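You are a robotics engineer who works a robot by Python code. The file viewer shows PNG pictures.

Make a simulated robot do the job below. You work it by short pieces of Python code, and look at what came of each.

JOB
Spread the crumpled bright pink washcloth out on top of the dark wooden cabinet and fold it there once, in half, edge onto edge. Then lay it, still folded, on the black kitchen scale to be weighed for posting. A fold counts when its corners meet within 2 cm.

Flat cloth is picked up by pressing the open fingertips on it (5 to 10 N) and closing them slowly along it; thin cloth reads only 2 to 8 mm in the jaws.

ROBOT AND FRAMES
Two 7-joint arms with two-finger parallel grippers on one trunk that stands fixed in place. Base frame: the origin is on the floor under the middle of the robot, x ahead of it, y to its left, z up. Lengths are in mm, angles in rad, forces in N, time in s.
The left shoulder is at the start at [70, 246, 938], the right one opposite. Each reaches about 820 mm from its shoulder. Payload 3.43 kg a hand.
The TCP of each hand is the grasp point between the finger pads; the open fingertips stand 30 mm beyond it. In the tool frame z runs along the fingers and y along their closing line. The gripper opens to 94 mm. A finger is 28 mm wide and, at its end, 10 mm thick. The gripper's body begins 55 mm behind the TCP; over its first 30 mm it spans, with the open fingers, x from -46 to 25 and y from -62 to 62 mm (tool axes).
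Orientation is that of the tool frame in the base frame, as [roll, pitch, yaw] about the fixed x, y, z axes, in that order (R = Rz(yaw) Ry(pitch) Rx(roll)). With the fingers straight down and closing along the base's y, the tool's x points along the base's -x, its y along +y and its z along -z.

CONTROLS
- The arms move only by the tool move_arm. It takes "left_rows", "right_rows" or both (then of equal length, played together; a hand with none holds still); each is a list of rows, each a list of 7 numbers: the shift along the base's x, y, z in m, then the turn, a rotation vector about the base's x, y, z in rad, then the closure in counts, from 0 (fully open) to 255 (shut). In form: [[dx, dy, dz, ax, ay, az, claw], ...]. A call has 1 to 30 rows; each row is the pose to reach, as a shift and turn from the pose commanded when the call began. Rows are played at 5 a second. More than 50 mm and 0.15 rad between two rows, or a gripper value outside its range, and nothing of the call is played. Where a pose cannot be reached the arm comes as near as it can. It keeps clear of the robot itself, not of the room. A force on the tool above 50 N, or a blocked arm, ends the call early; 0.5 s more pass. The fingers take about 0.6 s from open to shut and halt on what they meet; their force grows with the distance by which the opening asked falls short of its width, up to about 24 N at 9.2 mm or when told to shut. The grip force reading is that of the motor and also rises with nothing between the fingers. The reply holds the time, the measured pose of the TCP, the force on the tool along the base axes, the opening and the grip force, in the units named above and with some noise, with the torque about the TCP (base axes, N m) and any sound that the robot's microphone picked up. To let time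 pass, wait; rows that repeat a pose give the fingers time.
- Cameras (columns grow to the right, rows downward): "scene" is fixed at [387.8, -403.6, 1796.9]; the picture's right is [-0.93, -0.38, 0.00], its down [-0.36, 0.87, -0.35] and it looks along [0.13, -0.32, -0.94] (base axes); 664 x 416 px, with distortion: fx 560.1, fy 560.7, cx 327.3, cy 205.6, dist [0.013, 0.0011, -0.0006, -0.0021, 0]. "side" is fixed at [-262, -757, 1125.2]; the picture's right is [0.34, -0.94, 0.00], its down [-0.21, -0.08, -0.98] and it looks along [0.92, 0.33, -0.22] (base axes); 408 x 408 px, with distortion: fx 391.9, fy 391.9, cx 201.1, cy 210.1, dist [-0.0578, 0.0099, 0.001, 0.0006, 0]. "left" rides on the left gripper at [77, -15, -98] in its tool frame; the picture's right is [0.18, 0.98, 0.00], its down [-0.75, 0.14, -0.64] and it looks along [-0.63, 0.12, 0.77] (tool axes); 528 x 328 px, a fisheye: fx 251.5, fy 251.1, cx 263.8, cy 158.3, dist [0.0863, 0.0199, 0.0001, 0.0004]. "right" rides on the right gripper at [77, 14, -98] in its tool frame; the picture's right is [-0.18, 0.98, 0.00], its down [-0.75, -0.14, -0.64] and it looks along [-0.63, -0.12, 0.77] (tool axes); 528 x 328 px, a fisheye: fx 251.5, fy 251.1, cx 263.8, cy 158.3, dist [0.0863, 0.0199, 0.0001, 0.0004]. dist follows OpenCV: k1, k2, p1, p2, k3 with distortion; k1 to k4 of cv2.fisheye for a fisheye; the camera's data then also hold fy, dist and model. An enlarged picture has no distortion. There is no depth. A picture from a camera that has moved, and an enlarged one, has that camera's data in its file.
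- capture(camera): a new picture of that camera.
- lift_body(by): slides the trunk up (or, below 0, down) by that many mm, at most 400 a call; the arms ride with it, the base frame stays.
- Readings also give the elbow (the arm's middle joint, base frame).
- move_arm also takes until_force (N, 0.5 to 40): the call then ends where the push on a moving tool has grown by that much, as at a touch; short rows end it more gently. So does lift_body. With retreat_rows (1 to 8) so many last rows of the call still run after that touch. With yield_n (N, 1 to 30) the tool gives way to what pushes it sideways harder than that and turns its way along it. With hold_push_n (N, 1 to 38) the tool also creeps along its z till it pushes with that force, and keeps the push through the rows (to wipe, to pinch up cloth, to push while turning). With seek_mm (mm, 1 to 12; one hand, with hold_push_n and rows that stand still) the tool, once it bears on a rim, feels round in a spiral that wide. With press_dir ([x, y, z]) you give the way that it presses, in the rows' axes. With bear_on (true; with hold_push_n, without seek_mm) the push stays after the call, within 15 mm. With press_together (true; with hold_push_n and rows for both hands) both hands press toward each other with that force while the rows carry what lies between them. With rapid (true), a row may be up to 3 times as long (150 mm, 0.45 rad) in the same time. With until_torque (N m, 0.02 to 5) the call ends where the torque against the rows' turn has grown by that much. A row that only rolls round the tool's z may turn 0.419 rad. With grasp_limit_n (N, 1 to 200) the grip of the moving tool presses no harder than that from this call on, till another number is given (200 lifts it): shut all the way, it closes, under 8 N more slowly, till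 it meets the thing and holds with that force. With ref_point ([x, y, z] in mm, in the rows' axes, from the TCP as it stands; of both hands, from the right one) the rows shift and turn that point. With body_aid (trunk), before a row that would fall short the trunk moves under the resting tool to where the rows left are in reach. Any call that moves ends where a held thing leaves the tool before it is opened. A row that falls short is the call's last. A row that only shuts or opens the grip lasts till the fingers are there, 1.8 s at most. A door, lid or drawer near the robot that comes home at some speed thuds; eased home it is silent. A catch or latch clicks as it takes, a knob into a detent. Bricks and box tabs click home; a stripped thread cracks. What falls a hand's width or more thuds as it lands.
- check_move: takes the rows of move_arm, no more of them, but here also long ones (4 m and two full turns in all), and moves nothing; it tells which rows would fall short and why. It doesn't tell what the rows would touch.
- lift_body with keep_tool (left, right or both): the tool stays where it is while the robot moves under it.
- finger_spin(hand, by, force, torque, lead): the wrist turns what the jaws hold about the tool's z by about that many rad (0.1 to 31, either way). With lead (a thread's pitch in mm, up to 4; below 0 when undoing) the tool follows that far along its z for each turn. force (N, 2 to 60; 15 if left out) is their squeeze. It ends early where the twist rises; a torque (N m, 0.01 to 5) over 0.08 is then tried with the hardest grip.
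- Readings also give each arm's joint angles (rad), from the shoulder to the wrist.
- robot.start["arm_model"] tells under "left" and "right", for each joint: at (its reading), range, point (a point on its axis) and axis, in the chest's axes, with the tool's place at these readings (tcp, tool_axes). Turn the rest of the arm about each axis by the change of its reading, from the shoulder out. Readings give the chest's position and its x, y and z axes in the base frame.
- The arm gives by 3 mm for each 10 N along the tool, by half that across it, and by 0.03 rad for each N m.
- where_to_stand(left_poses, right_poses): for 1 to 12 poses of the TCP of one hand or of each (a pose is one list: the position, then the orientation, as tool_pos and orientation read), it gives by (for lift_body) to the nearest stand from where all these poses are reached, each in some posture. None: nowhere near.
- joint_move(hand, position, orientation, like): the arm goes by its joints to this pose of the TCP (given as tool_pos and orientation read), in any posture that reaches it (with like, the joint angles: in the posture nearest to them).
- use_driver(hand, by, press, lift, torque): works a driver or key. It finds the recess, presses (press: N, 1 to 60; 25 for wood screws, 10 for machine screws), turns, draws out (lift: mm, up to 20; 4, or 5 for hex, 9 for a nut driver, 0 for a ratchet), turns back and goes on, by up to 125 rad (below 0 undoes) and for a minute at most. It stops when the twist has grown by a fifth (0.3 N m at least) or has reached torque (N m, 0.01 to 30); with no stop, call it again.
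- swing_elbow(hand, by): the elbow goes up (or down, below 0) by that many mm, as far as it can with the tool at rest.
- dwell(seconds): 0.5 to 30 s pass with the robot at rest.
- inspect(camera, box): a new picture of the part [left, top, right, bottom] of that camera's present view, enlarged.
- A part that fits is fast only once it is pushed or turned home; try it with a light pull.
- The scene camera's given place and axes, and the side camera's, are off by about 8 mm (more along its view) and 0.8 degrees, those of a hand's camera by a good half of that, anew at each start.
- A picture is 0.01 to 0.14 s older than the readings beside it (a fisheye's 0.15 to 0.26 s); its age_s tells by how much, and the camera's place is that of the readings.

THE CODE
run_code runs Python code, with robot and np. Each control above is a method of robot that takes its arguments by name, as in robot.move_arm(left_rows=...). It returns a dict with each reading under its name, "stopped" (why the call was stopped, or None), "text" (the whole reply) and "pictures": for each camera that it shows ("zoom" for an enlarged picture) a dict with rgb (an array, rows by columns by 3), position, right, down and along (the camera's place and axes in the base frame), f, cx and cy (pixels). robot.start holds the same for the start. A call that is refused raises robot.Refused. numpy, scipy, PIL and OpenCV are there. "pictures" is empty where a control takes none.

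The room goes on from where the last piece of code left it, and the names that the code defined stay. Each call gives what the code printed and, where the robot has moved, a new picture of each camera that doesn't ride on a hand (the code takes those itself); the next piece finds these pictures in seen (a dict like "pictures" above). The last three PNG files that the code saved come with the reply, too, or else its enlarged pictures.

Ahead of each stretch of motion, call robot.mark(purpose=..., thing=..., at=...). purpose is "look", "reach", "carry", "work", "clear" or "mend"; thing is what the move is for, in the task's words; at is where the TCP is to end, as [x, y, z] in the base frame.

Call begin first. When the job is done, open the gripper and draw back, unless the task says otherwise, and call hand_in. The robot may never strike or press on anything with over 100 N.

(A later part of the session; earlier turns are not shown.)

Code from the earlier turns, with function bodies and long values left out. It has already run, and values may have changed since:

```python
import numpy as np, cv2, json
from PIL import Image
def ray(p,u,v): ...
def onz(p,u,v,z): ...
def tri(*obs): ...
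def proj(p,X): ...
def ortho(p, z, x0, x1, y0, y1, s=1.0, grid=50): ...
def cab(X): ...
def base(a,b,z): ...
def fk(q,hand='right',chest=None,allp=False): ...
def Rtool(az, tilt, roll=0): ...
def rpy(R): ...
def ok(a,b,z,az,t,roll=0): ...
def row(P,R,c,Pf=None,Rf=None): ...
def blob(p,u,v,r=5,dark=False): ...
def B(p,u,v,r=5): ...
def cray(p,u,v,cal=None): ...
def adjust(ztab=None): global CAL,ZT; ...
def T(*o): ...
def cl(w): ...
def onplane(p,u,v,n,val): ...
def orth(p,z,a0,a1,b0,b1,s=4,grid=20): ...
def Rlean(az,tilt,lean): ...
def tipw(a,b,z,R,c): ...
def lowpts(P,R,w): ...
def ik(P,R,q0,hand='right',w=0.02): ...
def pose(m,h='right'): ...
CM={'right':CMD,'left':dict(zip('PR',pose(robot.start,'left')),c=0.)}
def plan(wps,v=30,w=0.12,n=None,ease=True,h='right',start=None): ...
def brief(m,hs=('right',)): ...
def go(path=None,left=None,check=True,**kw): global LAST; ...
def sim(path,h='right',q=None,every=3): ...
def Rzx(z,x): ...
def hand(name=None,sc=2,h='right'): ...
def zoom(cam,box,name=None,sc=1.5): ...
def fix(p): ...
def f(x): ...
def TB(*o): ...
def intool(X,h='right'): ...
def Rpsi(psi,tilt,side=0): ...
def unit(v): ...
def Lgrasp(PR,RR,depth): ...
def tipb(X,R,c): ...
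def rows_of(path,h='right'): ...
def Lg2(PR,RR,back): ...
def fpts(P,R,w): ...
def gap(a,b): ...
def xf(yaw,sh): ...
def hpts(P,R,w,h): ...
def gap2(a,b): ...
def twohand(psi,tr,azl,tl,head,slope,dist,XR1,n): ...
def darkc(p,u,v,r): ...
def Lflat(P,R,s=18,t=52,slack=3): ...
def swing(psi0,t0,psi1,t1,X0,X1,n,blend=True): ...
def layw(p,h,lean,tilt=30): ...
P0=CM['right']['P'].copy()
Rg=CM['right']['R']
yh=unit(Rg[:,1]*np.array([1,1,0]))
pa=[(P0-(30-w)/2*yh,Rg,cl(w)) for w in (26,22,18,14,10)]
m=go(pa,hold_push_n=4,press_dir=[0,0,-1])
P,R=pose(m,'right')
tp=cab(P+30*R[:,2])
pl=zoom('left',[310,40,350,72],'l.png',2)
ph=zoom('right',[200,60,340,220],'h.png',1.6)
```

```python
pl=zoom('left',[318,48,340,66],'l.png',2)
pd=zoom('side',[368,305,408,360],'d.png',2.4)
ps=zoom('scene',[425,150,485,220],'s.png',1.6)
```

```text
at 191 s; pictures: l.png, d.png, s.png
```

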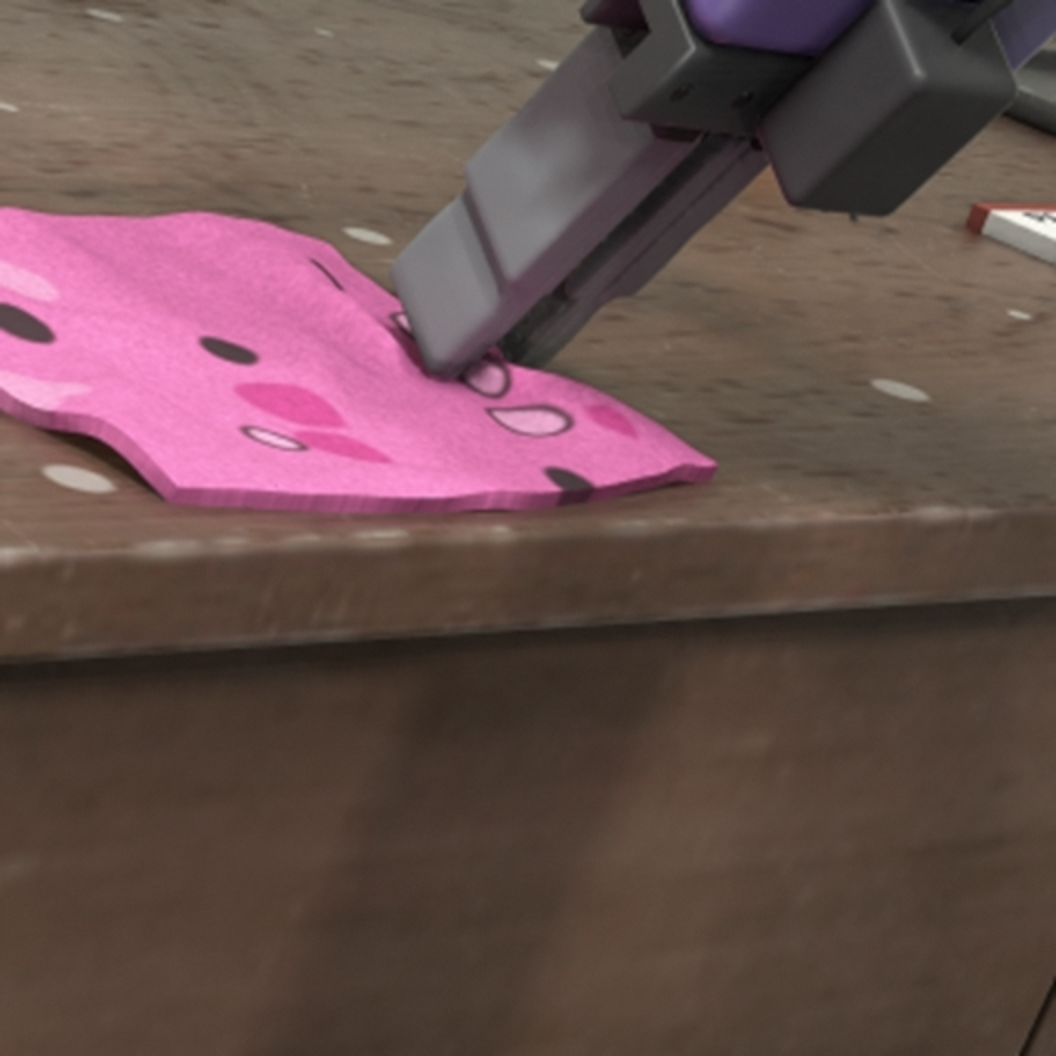

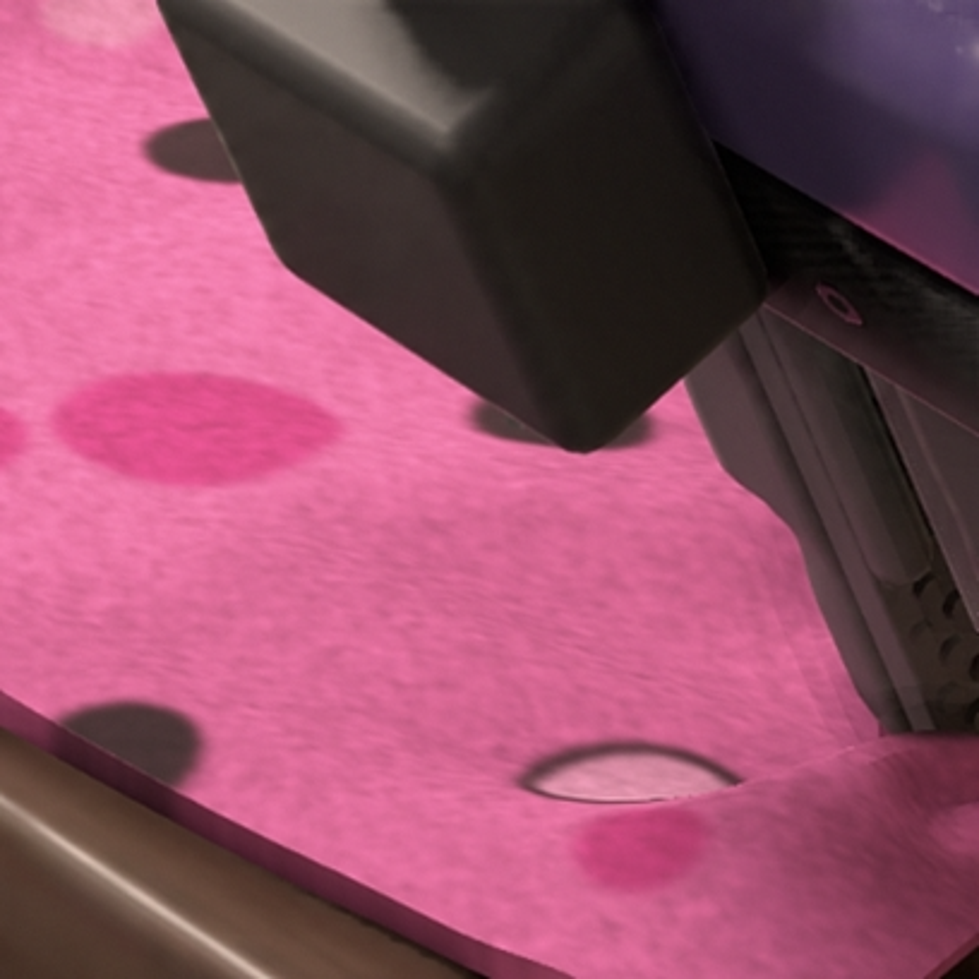

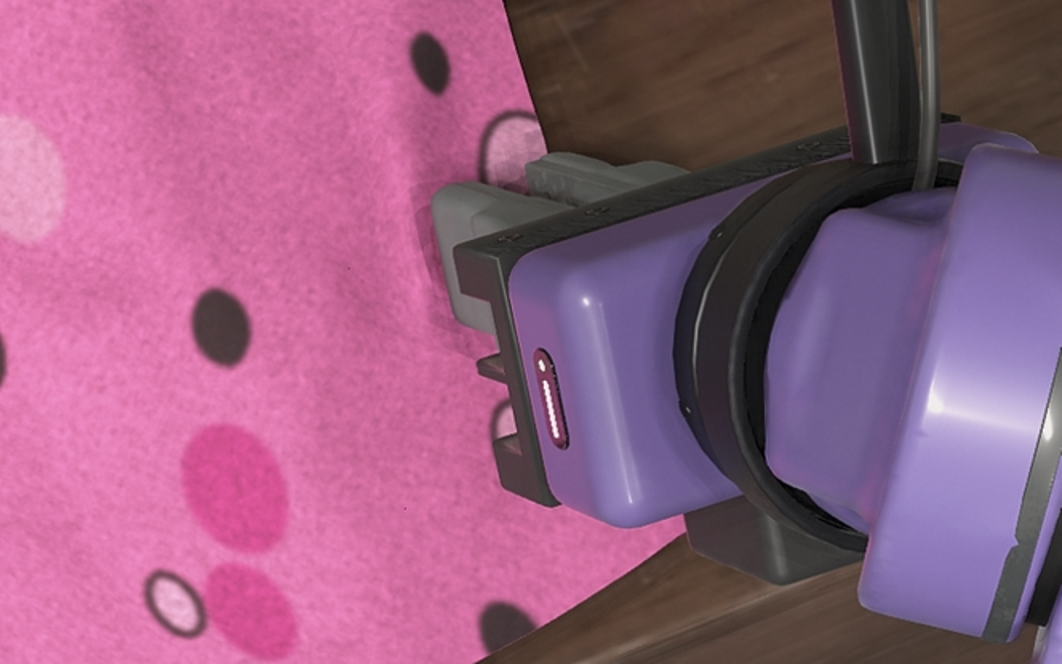

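```python
P0=CM['right']['P'].copy();Rg=CM['right']['R']
pa=[(P0-2*yh,Rg,cl(6)),(P0-3.5*yh,Rg,cl(2)),(P0-4*yh,Rg,255),(P0-4*yh,Rg,255)]
m=go(pa,hold_push_n=4,press_dir=[0,0,-1])
print(m['right_grip_width'],m['right_gripper_force'])
if m['right_grip_width']>1.5:
    wps=[tipw(687,85,826,Rlean(3,33,-6),255),tipw(670,86,848,Rlean(3,33,-20),255)]
    pa=plan(wps,v=10,w=0.08)
    robot.mark(purpose='work',thing="pink washcloth: fold its right edge onto its left edge",at=[float(x) for x in tipw(566,90,818,Rlean(3,33,-40),0)[0]])
    m=go(pa)
ps=zoom('scene',[350,120,480,260],None)
im=orth(ps,799,500,780,-30,220);Image.fromarray(im).save('o.png')
pl=zoom('left',[288,25,348,72],'l.png',2)
ph=hand('h.png')
```

```text
right t 192.8 tcp [ 321.6 -877.9  834.7] cab [693.7  67.7 834.7] F [ 0.4 -0.7  4.2] w 2.9 gf 23.9 q [-0.681, 1.37, -1.939, 0.946, 0.717, 1.539, -0.456] elbow [58.7, -535.1, 908.7]
chest 940.1 
2.9 23.9
right t 194.7 tcp [ 347.9 -856.8  869. ] cab [660.1  70.9 869. ] F [ 0.4 -0.1 -0.2] w 2.9 gf 23.9 q [-0.791, 1.435, -1.939, 1.152, 0.354, 1.669, -0.384] elbow [69.3, -538.7, 921.8]
chest 938.2
at 195 s; pictures: scene, side, o.png, l.png, h.png
```

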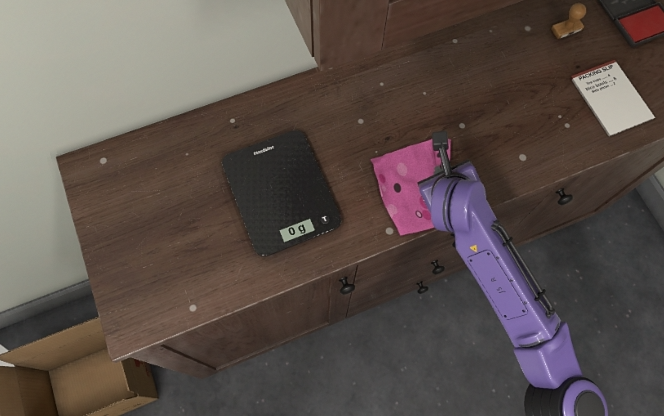

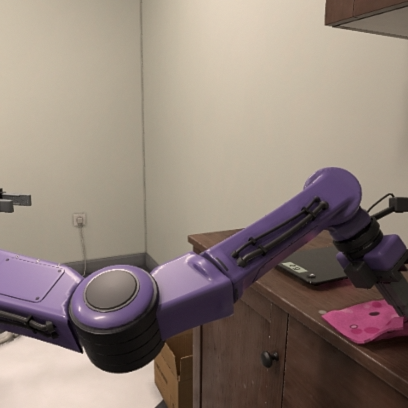

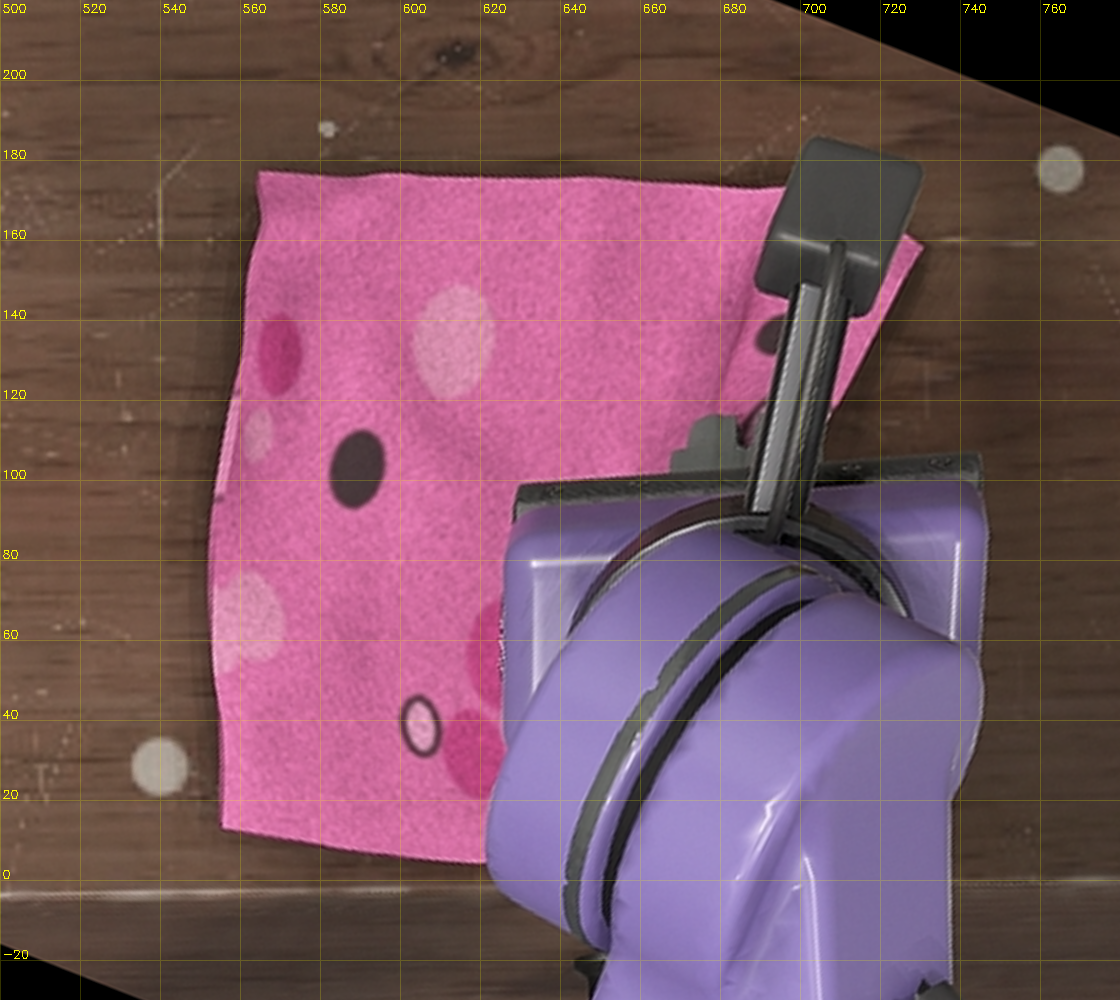

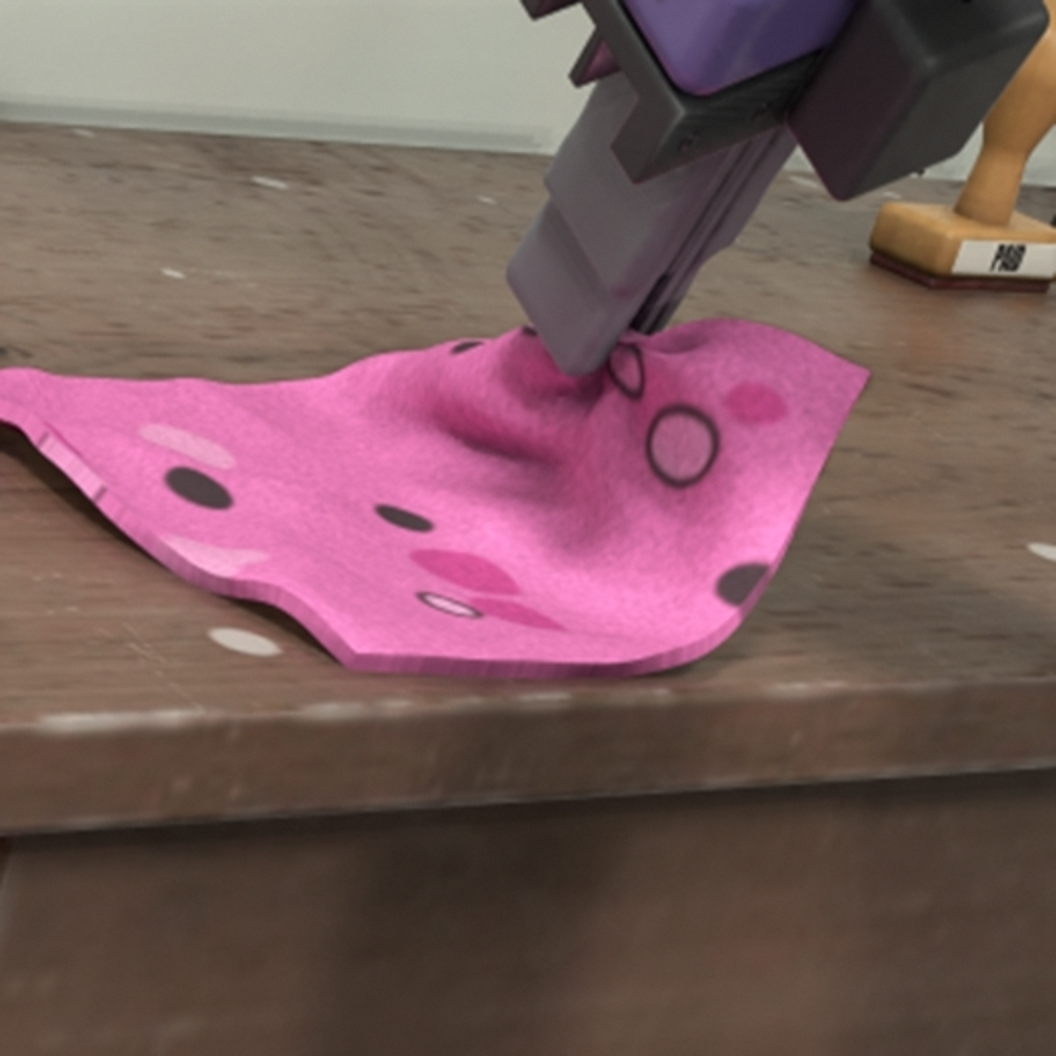

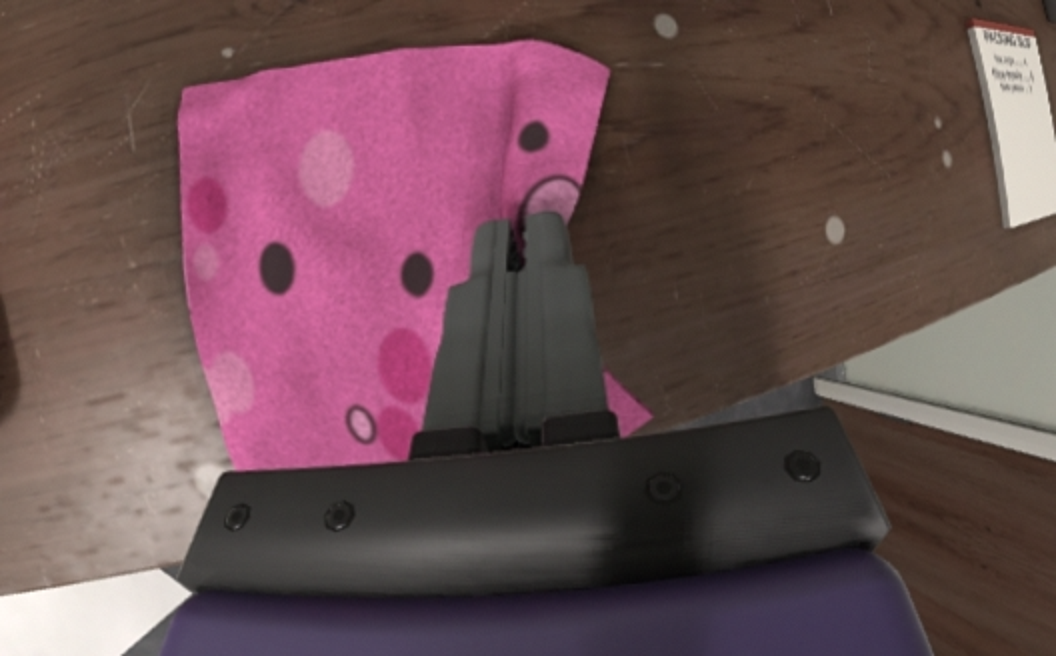

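```python
import scipy.sparse as sp, scipy.linalg as sla, time
pd=zoom('side',[338,290,408,360],'d.png',2)
print('FL',T((ph,652/2,416/2),(pl,868/2,373/2)))
print('FR',onplane(ph,609/2,70/2,'z',800))
print('black3',T((ph,534/2,136/2),(pl,466/2,347/2)))
print('black2',T((ph,417/2,274/2),(pl,404/2,518/2)))
class Cloth:
    def __init__(s,n=13,L=0.165,D=5e-5,mass=0.006,mu=0.6,kf=8.,ks=80.,kd=15.,diag=0):
        s.n=n;s.a=a=L/n;s.D=D;s.mu=mu;N=(n+1)**2;s.N=N
        I,J=np.meshgrid(np.arange(n+1),np.arange(n+1),indexing='ij');s.idx=idx=I*(n+1)+J
        s.x=np.c_[I.ravel()*a,J.ravel()*a,np.zeros(N)];s.v=np.zeros((N,3));s.m=mass/N
        tris=[]
        for i in range(n):
            for j in range(n):
                A,B,C,Dd=idx[i,j],idx[i+1,j],idx[i+1,j+1],idx[i,j+1]
                f=(i+j)%2 if diag==0 else (diag>0)
                tris+=[(A,B,C),(A,C,Dd)] if f else [(A,B,Dd),(B,C,Dd)]
        s.tris=np.array(tris);E={}
        for t in tris:
            for k in range(3): E.setdefault(tuple(sorted((t[k],t[(k+1)%3]))),[]).append((t[k],t[(k+1)%3],t[(k+2)%3]))
        s.e=np.array(list(E));s.l0=np.linalg.norm(s.x[s.e[:,0]]-s.x[s.e[:,1]],axis=1);s.k=np.where(s.l0>1.2*a,kd,ks)
        s.h=np.array([(v[0][0],v[0][1],v[0][2],v[1][2]) for v in E.values() if len(v)==2])
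        lh=np.linalg.norm(s.x[s.h[:,0]]-s.x[s.h[:,1]],axis=1);s.kb=np.where(lh>1.2*a,1.3*D,D);s.mf=s.kb*kf*a
        s.th=np.zeros(len(s.h));s.Nf=np.full(N,s.m*9.81);s.floor=np.zeros(N)
    def ang(s,x,g=False):
        x0,x1,x2,x3=[x[s.h[:,k]] for k in range(4)];e=x1-x0;le=np.linalg.norm(e,axis=1)
        n1=np.cross(e,x2-x0);n2=np.cross(x3-x0,e)
        th=np.arctan2((np.cross(n1,n2)*e).sum(1)/le,(n1*n2).sum(1))
        if not g: return th
        g2=-n1*(le/(n1*n1).sum(1))[:,None];g3=-n2*(le/(n2*n2).sum(1))[:,None]
        t2=(((x2-x0)*e).sum(1)/le**2)[:,None];t3=(((x3-x0)*e).sum(1)/le**2)[:,None]
        return th,np.stack([-(1-t2)*g2-(1-t3)*g3,-t2*g2-t3*g3,g2,g3],1)
    def step(s,gi,gp,dt=0.06,its=8):
        xo=s.x.copy();y=xo+0.7*dt*s.v;M=s.m/dt**2;kc=3.;kg=30.;ef=2e-4;et=0.004;N=s.N
        def en(x):
            l=np.linalg.norm(x[s.e[:,0]]-x[s.e[:,1]],axis=1);th=s.ang(x);pen=np.minimum(x[:,2]-s.floor,0);d=x[:,:2]-xo[:,:2]
            return .5*M*((x-y)**2).sum()+s.m*9.81*x[:,2].sum()+.5*(s.k*(l-s.l0)**2).sum()+.5*(s.kb*th**2).sum()+(s.mf*np.sqrt((th-s.th)**2+et**2)).sum()+.5*kc*(pen**2).sum()+(s.mu*s.Nf*np.sqrt((d*d).sum(1)+ef**2)).sum()+.5*kg*((x[gi]-gp)**2).sum()
        x=xo.copy();E0=en(x)
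        ie=(s.e[:,:,None]*3+np.arange(3)).reshape(-1,6);ih=(s.h[:,:,None]*3+np.arange(3)).reshape(-1,12);bw=3*(2*s.n+5)
        if not hasattr(s,'ix'):
            def ixs(ii):
                r=np.repeat(ii,ii.shape[1],1).ravel();c=np.tile(ii,(1,ii.shape[1])).ravel();ok=r>=c;return ok,((r-c)*3*N+c)[ok]
            s.ix=(ixs(ie),ixs(ih))
        for it in range(its):
            G=M*(x-y);G[:,2]+=s.m*9.81;dg=np.full((N,3),M)
            d=x[s.e[:,0]]-x[s.e[:,1]];l=np.linalg.norm(d,axis=1);u=d/l[:,None];f=(s.k*(l-s.l0))[:,None]*u
            uu=u[:,:,None]*u[:,None,:];K=s.k[:,None,None]*(uu+np.maximum(1-s.l0/l,0)[:,None,None]*(np.eye(3)-uu))
            He=np.block([[K,-K],[-K,K]])
            th,g=s.ang(x,True);r=np.sqrt((th-s.th)**2+et**2);g=g.reshape(-1,12)
            Hh=(s.kb+s.mf/r)[:,None,None]*g[:,:,None]*g[:,None,:]
            pen=np.minimum(x[:,2]-s.floor,0);G[:,2]+=kc*pen;dg[:,2]+=kc*(x[:,2]-s.floor<1e-5)
            dd=x[:,:2]-xo[:,:2];w=s.mu*s.Nf/np.sqrt((dd*dd).sum(1)+ef**2);G[:,:2]+=w[:,None]*dd;dg[:,:2]+=w[:,None]
            G[gi]+=kg*(x[gi]-gp);dg[gi]+=kg
            G=G.ravel()+np.bincount(ie.ravel(),np.c_[f,-f].ravel(),3*N)+np.bincount(ih.ravel(),((s.kb*th+s.mf*(th-s.th)/r)[:,None]*g).ravel(),3*N)
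            ab=(np.bincount(s.ix[0][1],He.ravel()[s.ix[0][0]],(bw+1)*3*N)+np.bincount(s.ix[1][1],Hh.ravel()[s.ix[1][0]],(bw+1)*3*N)).reshape(bw+1,3*N);ab[0]+=dg.ravel()
            p=-sla.solveh_banded(ab,G,lower=True,check_finite=False).reshape(N,3);al=1.
            for k in range(8):
                E1=en(x+al*p)
                if E1<E0: break
                al*=.5
            x=x+al*p;E0=E1
            if np.abs(al*p).max()<1e-5: break
        s.v=(x-xo)/dt;s.x=x;s.th=s.ang(x);s.Nf=0.5*s.Nf+0.5*np.minimum(-kc*np.minimum(x[:,2]-s.floor,0),20*s.m*9.81)
def draw(cs,name,labels=None):
    ims=[]
    for q,x in enumerate(cs):
        tr=CL0.tris;row=[]
        for V in (np.array([[1,0,0],[0,-1,0],[0,0,1.]]),np.array([[.8,-.6,0],[-.2,-.26,-.94],[-.56,-.75,.33]]),np.array([[1,0,0],[0,0,-1],[0,-1,0.]])):
            Y=(x-[.082,.082,0])@V.T;im=np.full((200,220,3),60,np.uint8);nn=np.cross(x[tr[:,1]]-x[tr[:,0]],x[tr[:,2]]-x[tr[:,0]]);nn/=np.linalg.norm(nn,axis=1)[:,None]
            for t in np.argsort(Y[tr].mean(1)[:,2]):
                c=nn[t]@V[2];col=np.array((255,120,180) if c>0 else (120,170,255))*(.45+.55*abs(nn[t]@unit(V[2]+[.3,0,.3])))
                cv2.fillPoly(im,[np.int32(Y[tr[t],:2]*1000+[110,105])],tuple(int(v) for v in col))
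            row.append(im)
        if labels: cv2.putText(row[0],labels[q],(2,12),0,.4,(255,255,0),1)
        ims.append(np.vstack(row))
    rows=[np.hstack(ims[i:i+6]+[np.zeros_like(ims[0])]*(6-len(ims[i:i+6]))) for i in range(0,len(ims),6)]
    Image.fromarray(np.vstack(rows)).save(name)
CL0=Cloth()
def runsim(c,wps,jg=5,ns=None):
    # wps: (u,v,h,lean,yaw) of the pinch, mm/deg, cloth frame with origin at near-left corner
    gi=np.array([c.idx[c.n-1,jg],c.idx[c.n,jg]]);out=[]
    if not hasattr(c,'st'): c.st=np.array([(c.n-1)*c.a*1000,jg*c.a*1000,0,90,0.])
    for w in wps:
        w=np.array(w,float);k=int(max(np.linalg.norm(w[:3]-c.st[:3])/3.,abs(w[3]-c.st[3])/15,2))+1
        for t in np.arange(1,k+1)/k:
            q=c.st+(w-c.st)*t;P=q[:3]/1000
            c.step(gi[:1],P[None])
        c.st=w;out.append(c.x.copy())
    return out
t0=time.time();res=[];lab=[]
for D in (2.5e-5,5e-5,1e-4):
    c=Cloth(D=D);o=runsim(c,[(140,63,12,0,0),(133,63,28,0,0),(112,63,48,0,0)]);res+=o[-1:];lab.append('D %g'%D)
    print(D,np.round(c.x[c.idx[-1,0]]*1000),np.round(c.x[c.idx[-1,-1]]*1000),np.round(c.x[c.idx[0,0]]*1000),time.time()-t0)
draw(res,'sim.png',lab)
```

```text
FL (array([699.3,  31.4, 846.3]), [3.2, 3.2])
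FR [733.9 158.4 800. ]
black3 (array([687.5, 131.6, 818.1]), [3.1, 3.1])
black2 (array([639. ,  90.8, 795.5]), [1.9, 1.9])
2.5e-05 [127.   1.  59.] [148. 159.  42.] [-8.  2. -0.] 0.7058138847351074
5e-05 [124.   0.  59.] [148. 159.  40.] [-12.   4.  -0.] 1.3780570030212402
0.0001 [124.   0.  58.] [149. 158.  36.] [-17.   6.  -0.] 2.0517947673797607
at 195 s; pictures: d.png, sim.png
```

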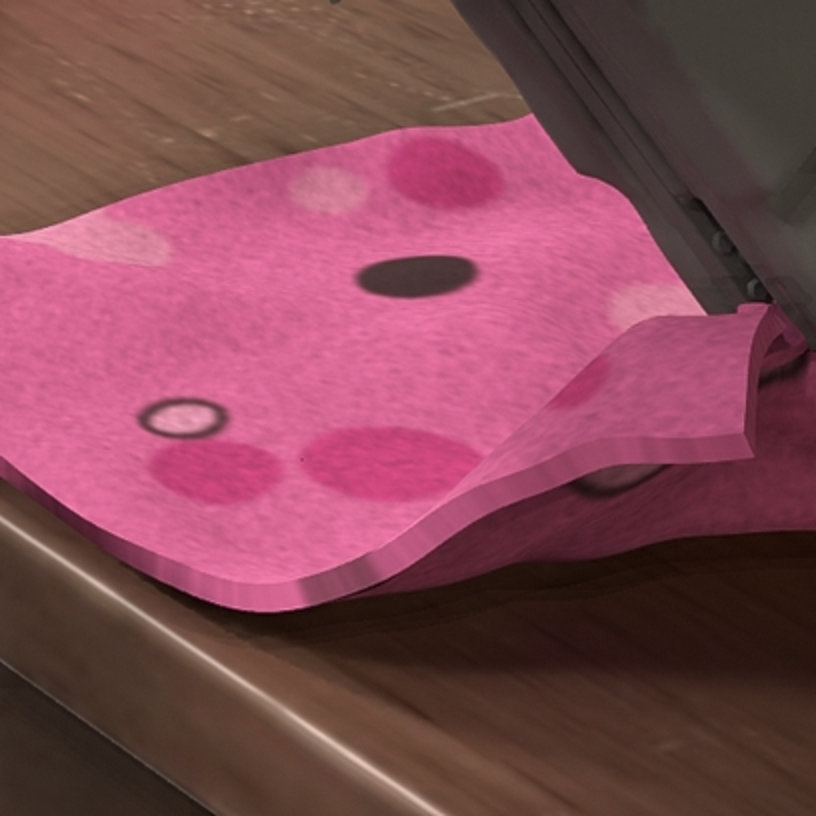

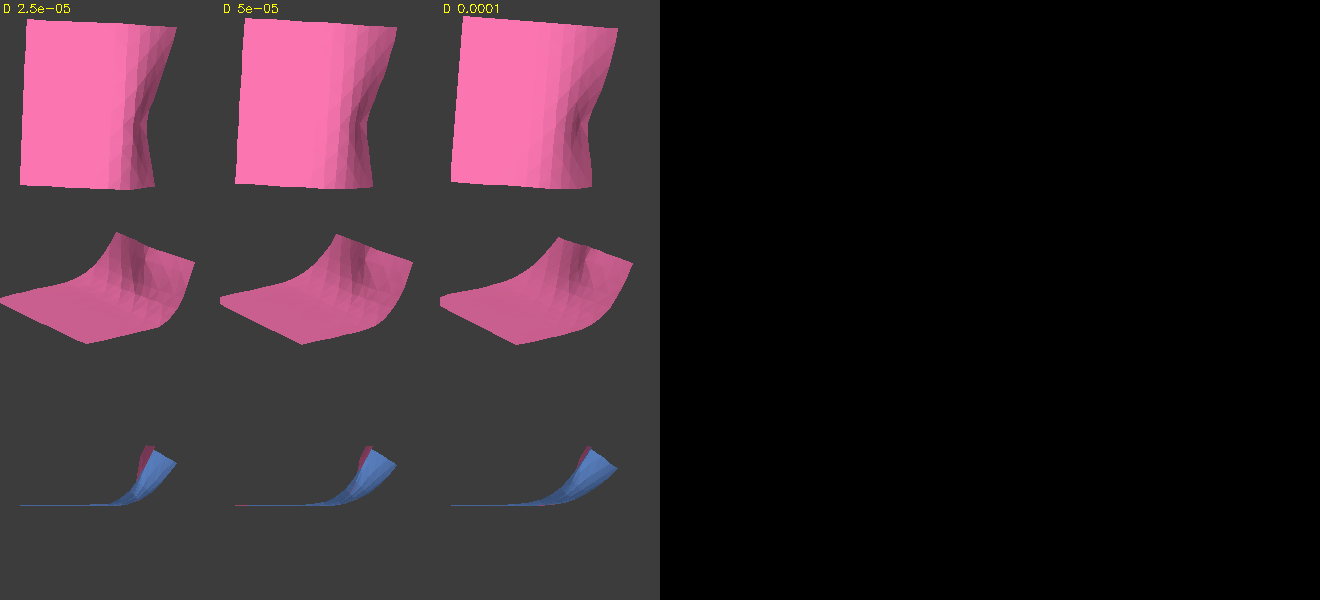

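```python
import copy
def runsim(c,wps,jg=5,its=10,stp=3.):
    gi=np.array([c.idx[c.n-1,jg],c.idx[c.n,jg]]);out=[]
    if not hasattr(c,'st'): c.st=np.array([(c.n-1)*c.a*1000,jg*c.a*1000,0,-90,0.])
    for w in wps:
        w=np.array(w,float);k=int(max(np.linalg.norm(w[:3]-c.st[:3])/stp,abs(w[3]-c.st[3])/12,3))+1
        for t in np.arange(1,k+1)/k:
            q=c.st+(w-c.st)*t;P=q[:3]/1000;l=np.radians(q[3]);yw=np.radians(q[4])
            d=np.array([-np.sin(l)*np.cos(yw),-np.sin(l)*np.sin(yw),-np.cos(l)])
            c.step(gi,np.array([P,P+c.a*d]),its=its,dt=0.08)
        c.st=w;out.append(c.x.copy())
    return out
pre=[(143,63,9,-45,0),(133,63,26,-45,0),(112,63,48,-55,0),(112,63,48,-55,0)]
t0=time.time();res=[];lab=[];CS={}
for D,kf,kd in ((4e-6,10,5),(8e-6,10,5),(1.6e-5,10,5),(4e-6,10,.5),(8e-6,10,.5),(1.6e-5,10,.5)):
    c=Cloth(D=D,kf=kf,kd=kd,ks=40);o=runsim(c,pre);res+=o[-1:];lab.append('D %g kd %g'%(D,kd));CS[D,kd]=c
    print(D,kd,np.round(c.x[c.idx[-1,0]]*1000),np.round(c.x[c.idx[-1,-1]]*1000),np.round(c.x[c.idx[0,0]]*1000),round(time.time()-t0,1))
draw(res,'sim.png',lab)
print('real FL ~(143,22,48) FR ~(167,152,0)')
```

```text
4e-06 5 [139.  38.   3.] [158. 139.  -0.] [-3.  1. -0.] 1.0
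8e-06 5 [144.  29.   8.] [158. 140.  -0.] [-5.  1. -0.] 1.8
1.6e-05 5 [144.   7.  38.] [158. 154.  28.] [-8.  2. -0.] 2.8
4e-06 0.5 [144.  38.  -0.] [161. 139.  -0.] [-1.  0. -0.] 3.9
8e-06 0.5 [155.  23.  17.] [162. 140.  -0.] [-1.  0. -0.] 5.2
1.6e-05 0.5 [154.  15.  20.] [162. 142.  -0.] [-2.  1. -0.] 6.4
real FL ~(143,22,48) FR ~(167,152,0)
at 195 s; pictures: sim.png
```

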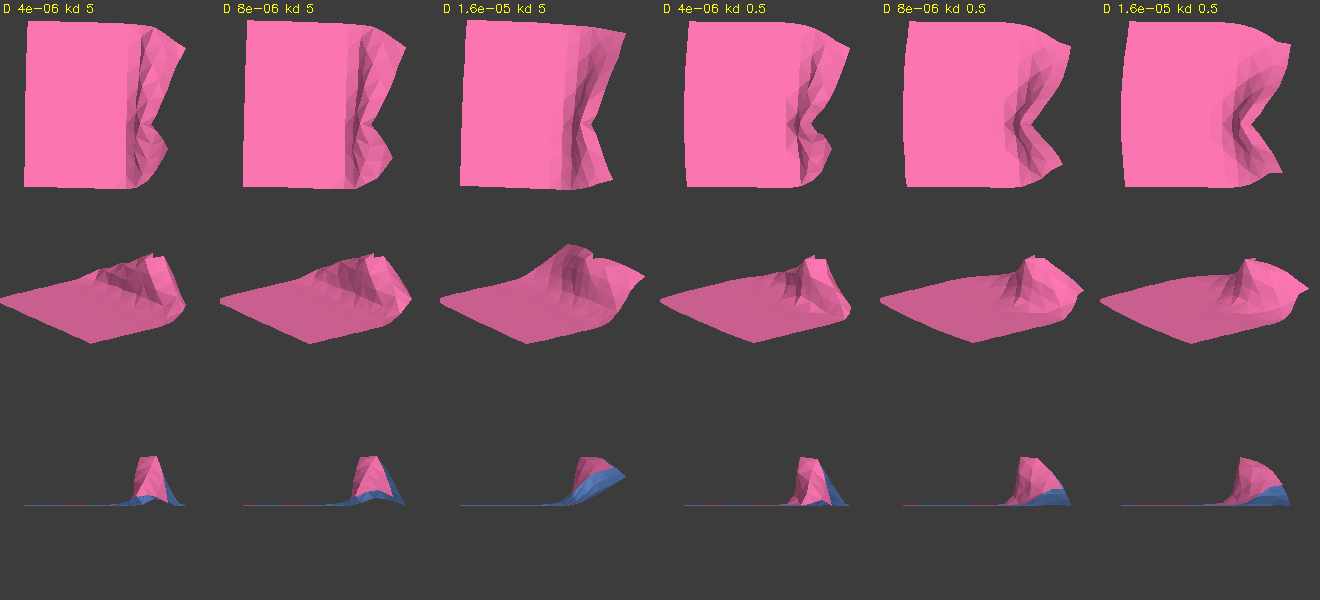

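```python
pre=[(144,60,9,-45,0),(134,60,26,-45,0),(112,60,48,-60,0),(112,60,48,-60,0)]
t0=time.time();res=[];lab=[];MS=[]
for D,kf,kd,dg in ((1.1e-5,10,5,0),(1.3e-5,10,3,0),(1.8e-5,10,1.5,0),(2.6e-5,10,.6,0),(1.3e-5,10,3,1),(1.3e-5,10,3,-1)):
    c=Cloth(n=14,D=D,kf=kf,kd=kd,ks=40,diag=dg,mu=.8);CL0=c;o=runsim(c,pre);MS.append(c)
    print(D,kd,dg,np.round(c.x[c.idx[-1,0]]*1000),np.round(c.x[c.idx[-1,-1]]*1000),np.round(c.x[c.idx[0,0]]*1000),round(time.time()-t0,1))
S={'straight':[(82,60,50,-70,0),(45,60,35,-80,0),(10,60,16,-85,0)],
   'far':[(108,88,44,-60,0),(80,105,38,-70,0),(45,95,30,-80,0),(10,60,16,-85,0)],
   'high':[(100,60,85,-70,0),(70,60,85,-80,0),(35,60,50,-85,0),(10,60,16,-85,0)],
   'farhigh':[(110,90,55,-60,0),(80,110,60,-70,0),(40,100,45,-80,0),(10,60,16,-85,0)]}
def trial(path,ms):
    outs=[]
    for c0 in ms:
        c=copy.deepcopy(c0);o=runsim(c,path+[path[-1]],stp=4.);x=c.x*1000
        print('  near',np.round(x[c.idx[-1,0]]-x[c.idx[0,0]]),'far',np.round(x[c.idx[-1,-1]]-x[c.idx[0,-1]]),'base',np.round(x[c.idx[0,7]][:2]))
        outs.append(o)
    return outs
OUT={}
for k in ('straight','far'):
    print(k);OUT[k]=trial(S[k],MS);print(time.time()-t0)
```

```text
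1.1e-05 5 0 [141.   9.  45.] [156. 157.  31.] [-4.  1. -0.] 0.9
1.3e-05 3 0 [140.   8.  47.] [157. 156.  28.] [-4.  1. -0.] 2.0
1.8e-05 1.5 0 [142.   8.  45.] [161. 152.  20.] [-4.  1. -0.] 2.9
2.6e-05 0.6 0 [149.  11.  33.] [163. 145.   6.] [-3.  0. -0.] 3.9
1.3e-05 3 1 [144.  13.  32.] [156. 157.  30.] [-5.  1. -0.] 5.1
1.3e-05 3 -1 [136.   5.  51.] [159. 142.  -0.] [-2.  1. -0.] 6.0
straight
  near [17.  2. 22.] far [ 5. -3.  0.] base [-4. 84.]
  near [17.  2. 24.] far [ 5. -3.  1.] base [-4. 84.]
  near [15.  2. 22.] far [ 7. -4.  1.] base [-5. 84.]
  near [11.  5. 20.] far [18. -5. -0.] base [-7. 84.]
  near [32.  3. 28.] far [ 9. -2.  1.] base [-4. 83.]
  near [10.  2. 16.] far [ 81. -32.   0.] base [-4. 84.]
12.524298906326294
far
  near [24.  2. 29.] far [ 1. -3.  6.] base [-4. 84.]
  near [21.  2. 28.] far [ 2. -4.  2.] base [-4. 84.]
  near [17.  2. 24.] far [ 5. -5.  1.] base [-5. 84.]
  near [12.  5. 23.] far [18. -6. -0.] base [-7. 84.]
  near [35.  4. 29.] far [ 6. -2.  2.] base [-4. 84.]
  near [13.  1. 18.] far [-0. -6.  3.] base [-4. 84.]
22.58860993385315
at 195 s; pictures: none, as the robot has not moved
```

```python
t0=time.time();M2=[]
for D,kf,kd,dg in ((8.5e-6,10,5,0),(1.0e-5,10,3,-1),(1.3e-5,10,3,-1),(1.3e-5,10,1.5,0),(2.2e-5,10,.6,-1),(8e-6,18,3,-1)):
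    c=Cloth(n=14,D=D,kf=kf,kd=kd,ks=40,diag=dg,mu=.8);o=runsim(c,pre);M2.append(c)
    print(D,kd,dg,np.round(c.x[c.idx[-1,0]]*1000),np.round(c.x[c.idx[-1,-1]]*1000))
def trial(path,ms,rel=True):
    outs=[]
    for c0 in ms:
        c=copy.deepcopy(c0);o=runsim(c,path,stp=4.5,its=8);x=c.x*1000
        s='  held near %s far %s'%(np.round(x[c.idx[-1,0]]-x[c.idx[0,0]]),np.round(x[c.idx[-1,-1]]-x[c.idx[0,-1]]))
        if rel:
            for k in range(6): c.step(np.array([],int),np.zeros((0,3)),dt=.08,its=8)
            x=c.x*1000;o.append(c.x.copy())
            s+=' | free near %s far %s'%(np.round(x[c.idx[-1,0]]-x[c.idx[0,0]]),np.round(x[c.idx[-1,-1]]-x[c.idx[0,-1]]))
        print(s,np.round(x[c.idx[0,7]][:2]));outs.append(o)
    return outs
S['far2']=[(112,85,46,-60,0),(95,112,38,-65,0),(60,118,32,-75,0),(28,95,24,-85,0),(10,60,16,-85,0)]
for k in ('far','far2','farhigh'):
    print(k);OUT[k]=trial(S[k],M2);print(round(time.time()-t0))
draw([M2[2].x]+OUT['far'][2]+OUT['far2'][2],'sim.png')
```

```text
8.5e-06 5 0 [144.  13.  39.] [161. 148.  15.]
1e-05 3 -1 [137.   6.  50.] [159. 142.  -0.]
1.3e-05 3 -1 [136.   5.  51.] [159. 142.  -0.]
1.3e-05 1.5 0 [143.   8.  44.] [161. 152.  20.]
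2.2e-05 0.6 -1 [145.   9.  37.] [161. 143.  -0.]
8e-06 3 -1 [137.   5.  50.] [159. 142.  -0.]
far
  held near [21.  2. 27.] far [ 3. -3.  4.] | free near [1. 0. 0.] far [ 3.  0. -0.] [-3. 83.]
  held near [11.  1. 17.] far [ 3. -5.  1.] | free near [ 7. -3. -0.] far [ 2. -3. -0.] [-3. 84.]
  held near [14.  1. 18.] far [ 2. -5.  2.] | free near [ 9. -4. -0.] far [ 1. -4. -0.] [-4. 84.]
  held near [16.  2. 23.] far [ 9. -4.  1.] | free near [1. 2. 0.] far [ 8.  1. -0.] [-4. 84.]
  held near [15.  7.  2.] far [30. -4. -0.] | free near [19.  6. -0.] far [27. -5. -0.] [-8. 84.]
  held near [12.  1. 18.] far [ 5. -5.  1.] | free near [ 4. -1. -0.] far [ 4. -1. -0.] [-3. 84.]
17
far2
  held near [23.  2. 29.] far [ 1. -3.  7.] | free near [-2.  1.  0.] far [ 0.  0. -0.] [-3. 84.]
  held near [12.  1. 19.] far [ 1. -5.  3.] | free near [ 6. -3. -0.] far [-0. -3. -0.] [-3. 84.]
  held near [14.  1. 20.] far [ 1. -5.  5.] | free near [ 7. -4. -0.] far [-1. -4. -0.] [-4. 85.]
  held near [16.  2. 25.] far [ 7. -4.  2.] | free near [-1.  2.  0.] far [ 6.  1. -0.] [-4. 84.]
  held near [15.  7.  2.] far [28. -4. -0.] | free near [20.  6. -0.] far [25. -5. -0.] [-8. 85.]
  held near [13.  1. 20.] far [ 3. -5.  3.] | free near [ 3. -1. -0.] far [ 2. -1. -0.] [-3. 84.]
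29
farhigh
  held near [23.  3. 29.] far [ 2. -3.  6.] | free near [-1.  0.  0.] far [ 1.  0. -0.] [-3. 83.]
  held near [12.  1. 18.] far [ 2. -5.  1.] | free near [ 6. -3. -0.] far [ 1. -3. -0.] [-3. 84.]
  held near [14.  1. 20.] far [ 1. -5.  4.] | free near [ 7. -4. -0.] far [-0. -4. -0.] [-4. 84.]
  held near [15.  2. 24.] far [ 7. -4.  1.] | free near [-1.  2.  0.] far [ 7.  1. -0.] [-4. 84.]
  held near [15.  6.  3.] far [21. -5. -0.] | free near [16.  6. -0.] far [19. -6. -0.] [-7. 84.]
  held near [12.  1. 19.] far [ 4. -5.  1.] | free near [ 3. -1. -0.] far [ 3. -1. -0.] [-3. 84.]
40
at 195 s; pictures: sim.png
```

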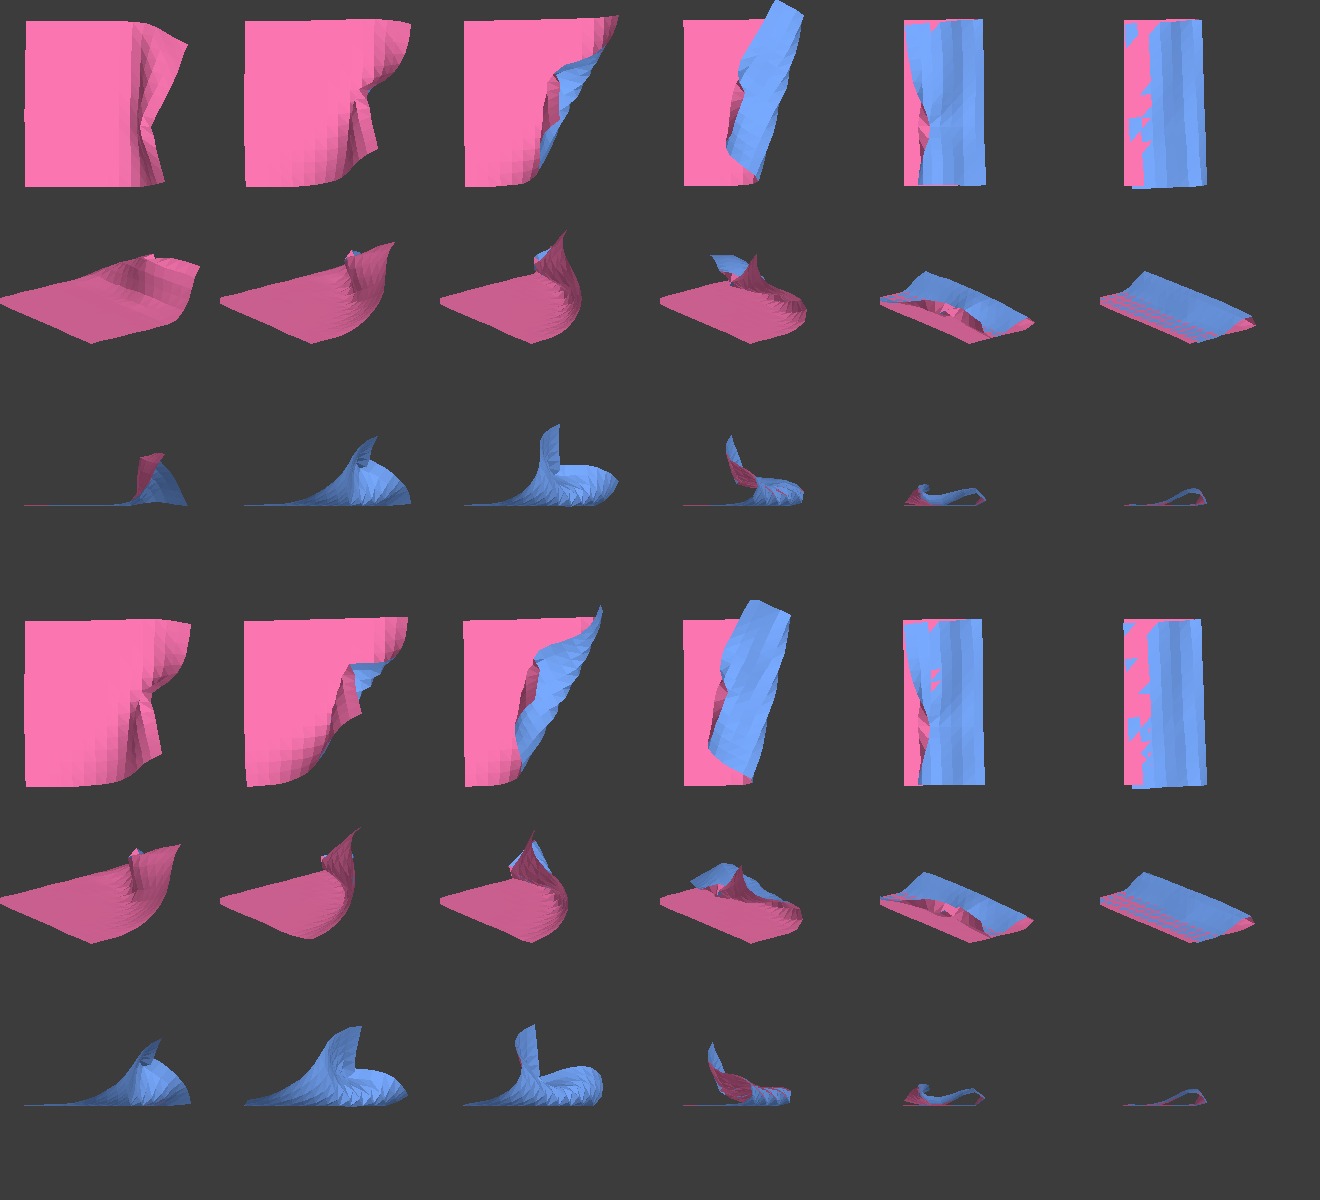

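```python
wps=[tipw(667,109,847,Rlean(9,33,-24),255),tipw(638,128,842,Rlean(15,33,-32),255)]
pa=plan(wps,v=10,w=0.08);print(len(pa))
m=go(pa)
ps=zoom('scene',[350,120,480,260],None)
im=orth(ps,799,500,780,-30,220);Image.fromarray(im).save('o.png')
pl=zoom('left',[283,20,343,72],'l.png',2)
ph=hand('h.png')
```

```text
8
right t 197.3 tcp [ 408.1 -861.8  862.2] cab [620.4 116.4 862.2] F [-0.6  0.   0.1] w 3.1 gf 24.4 q [-1.026, 1.843, -2.157, 0.768, 0.503, 1.593, -0.093] elbow [164.4, -518.8, 976.0]
chest 938.2
at 198 s; pictures: scene, side, o.png, l.png, h.png
```

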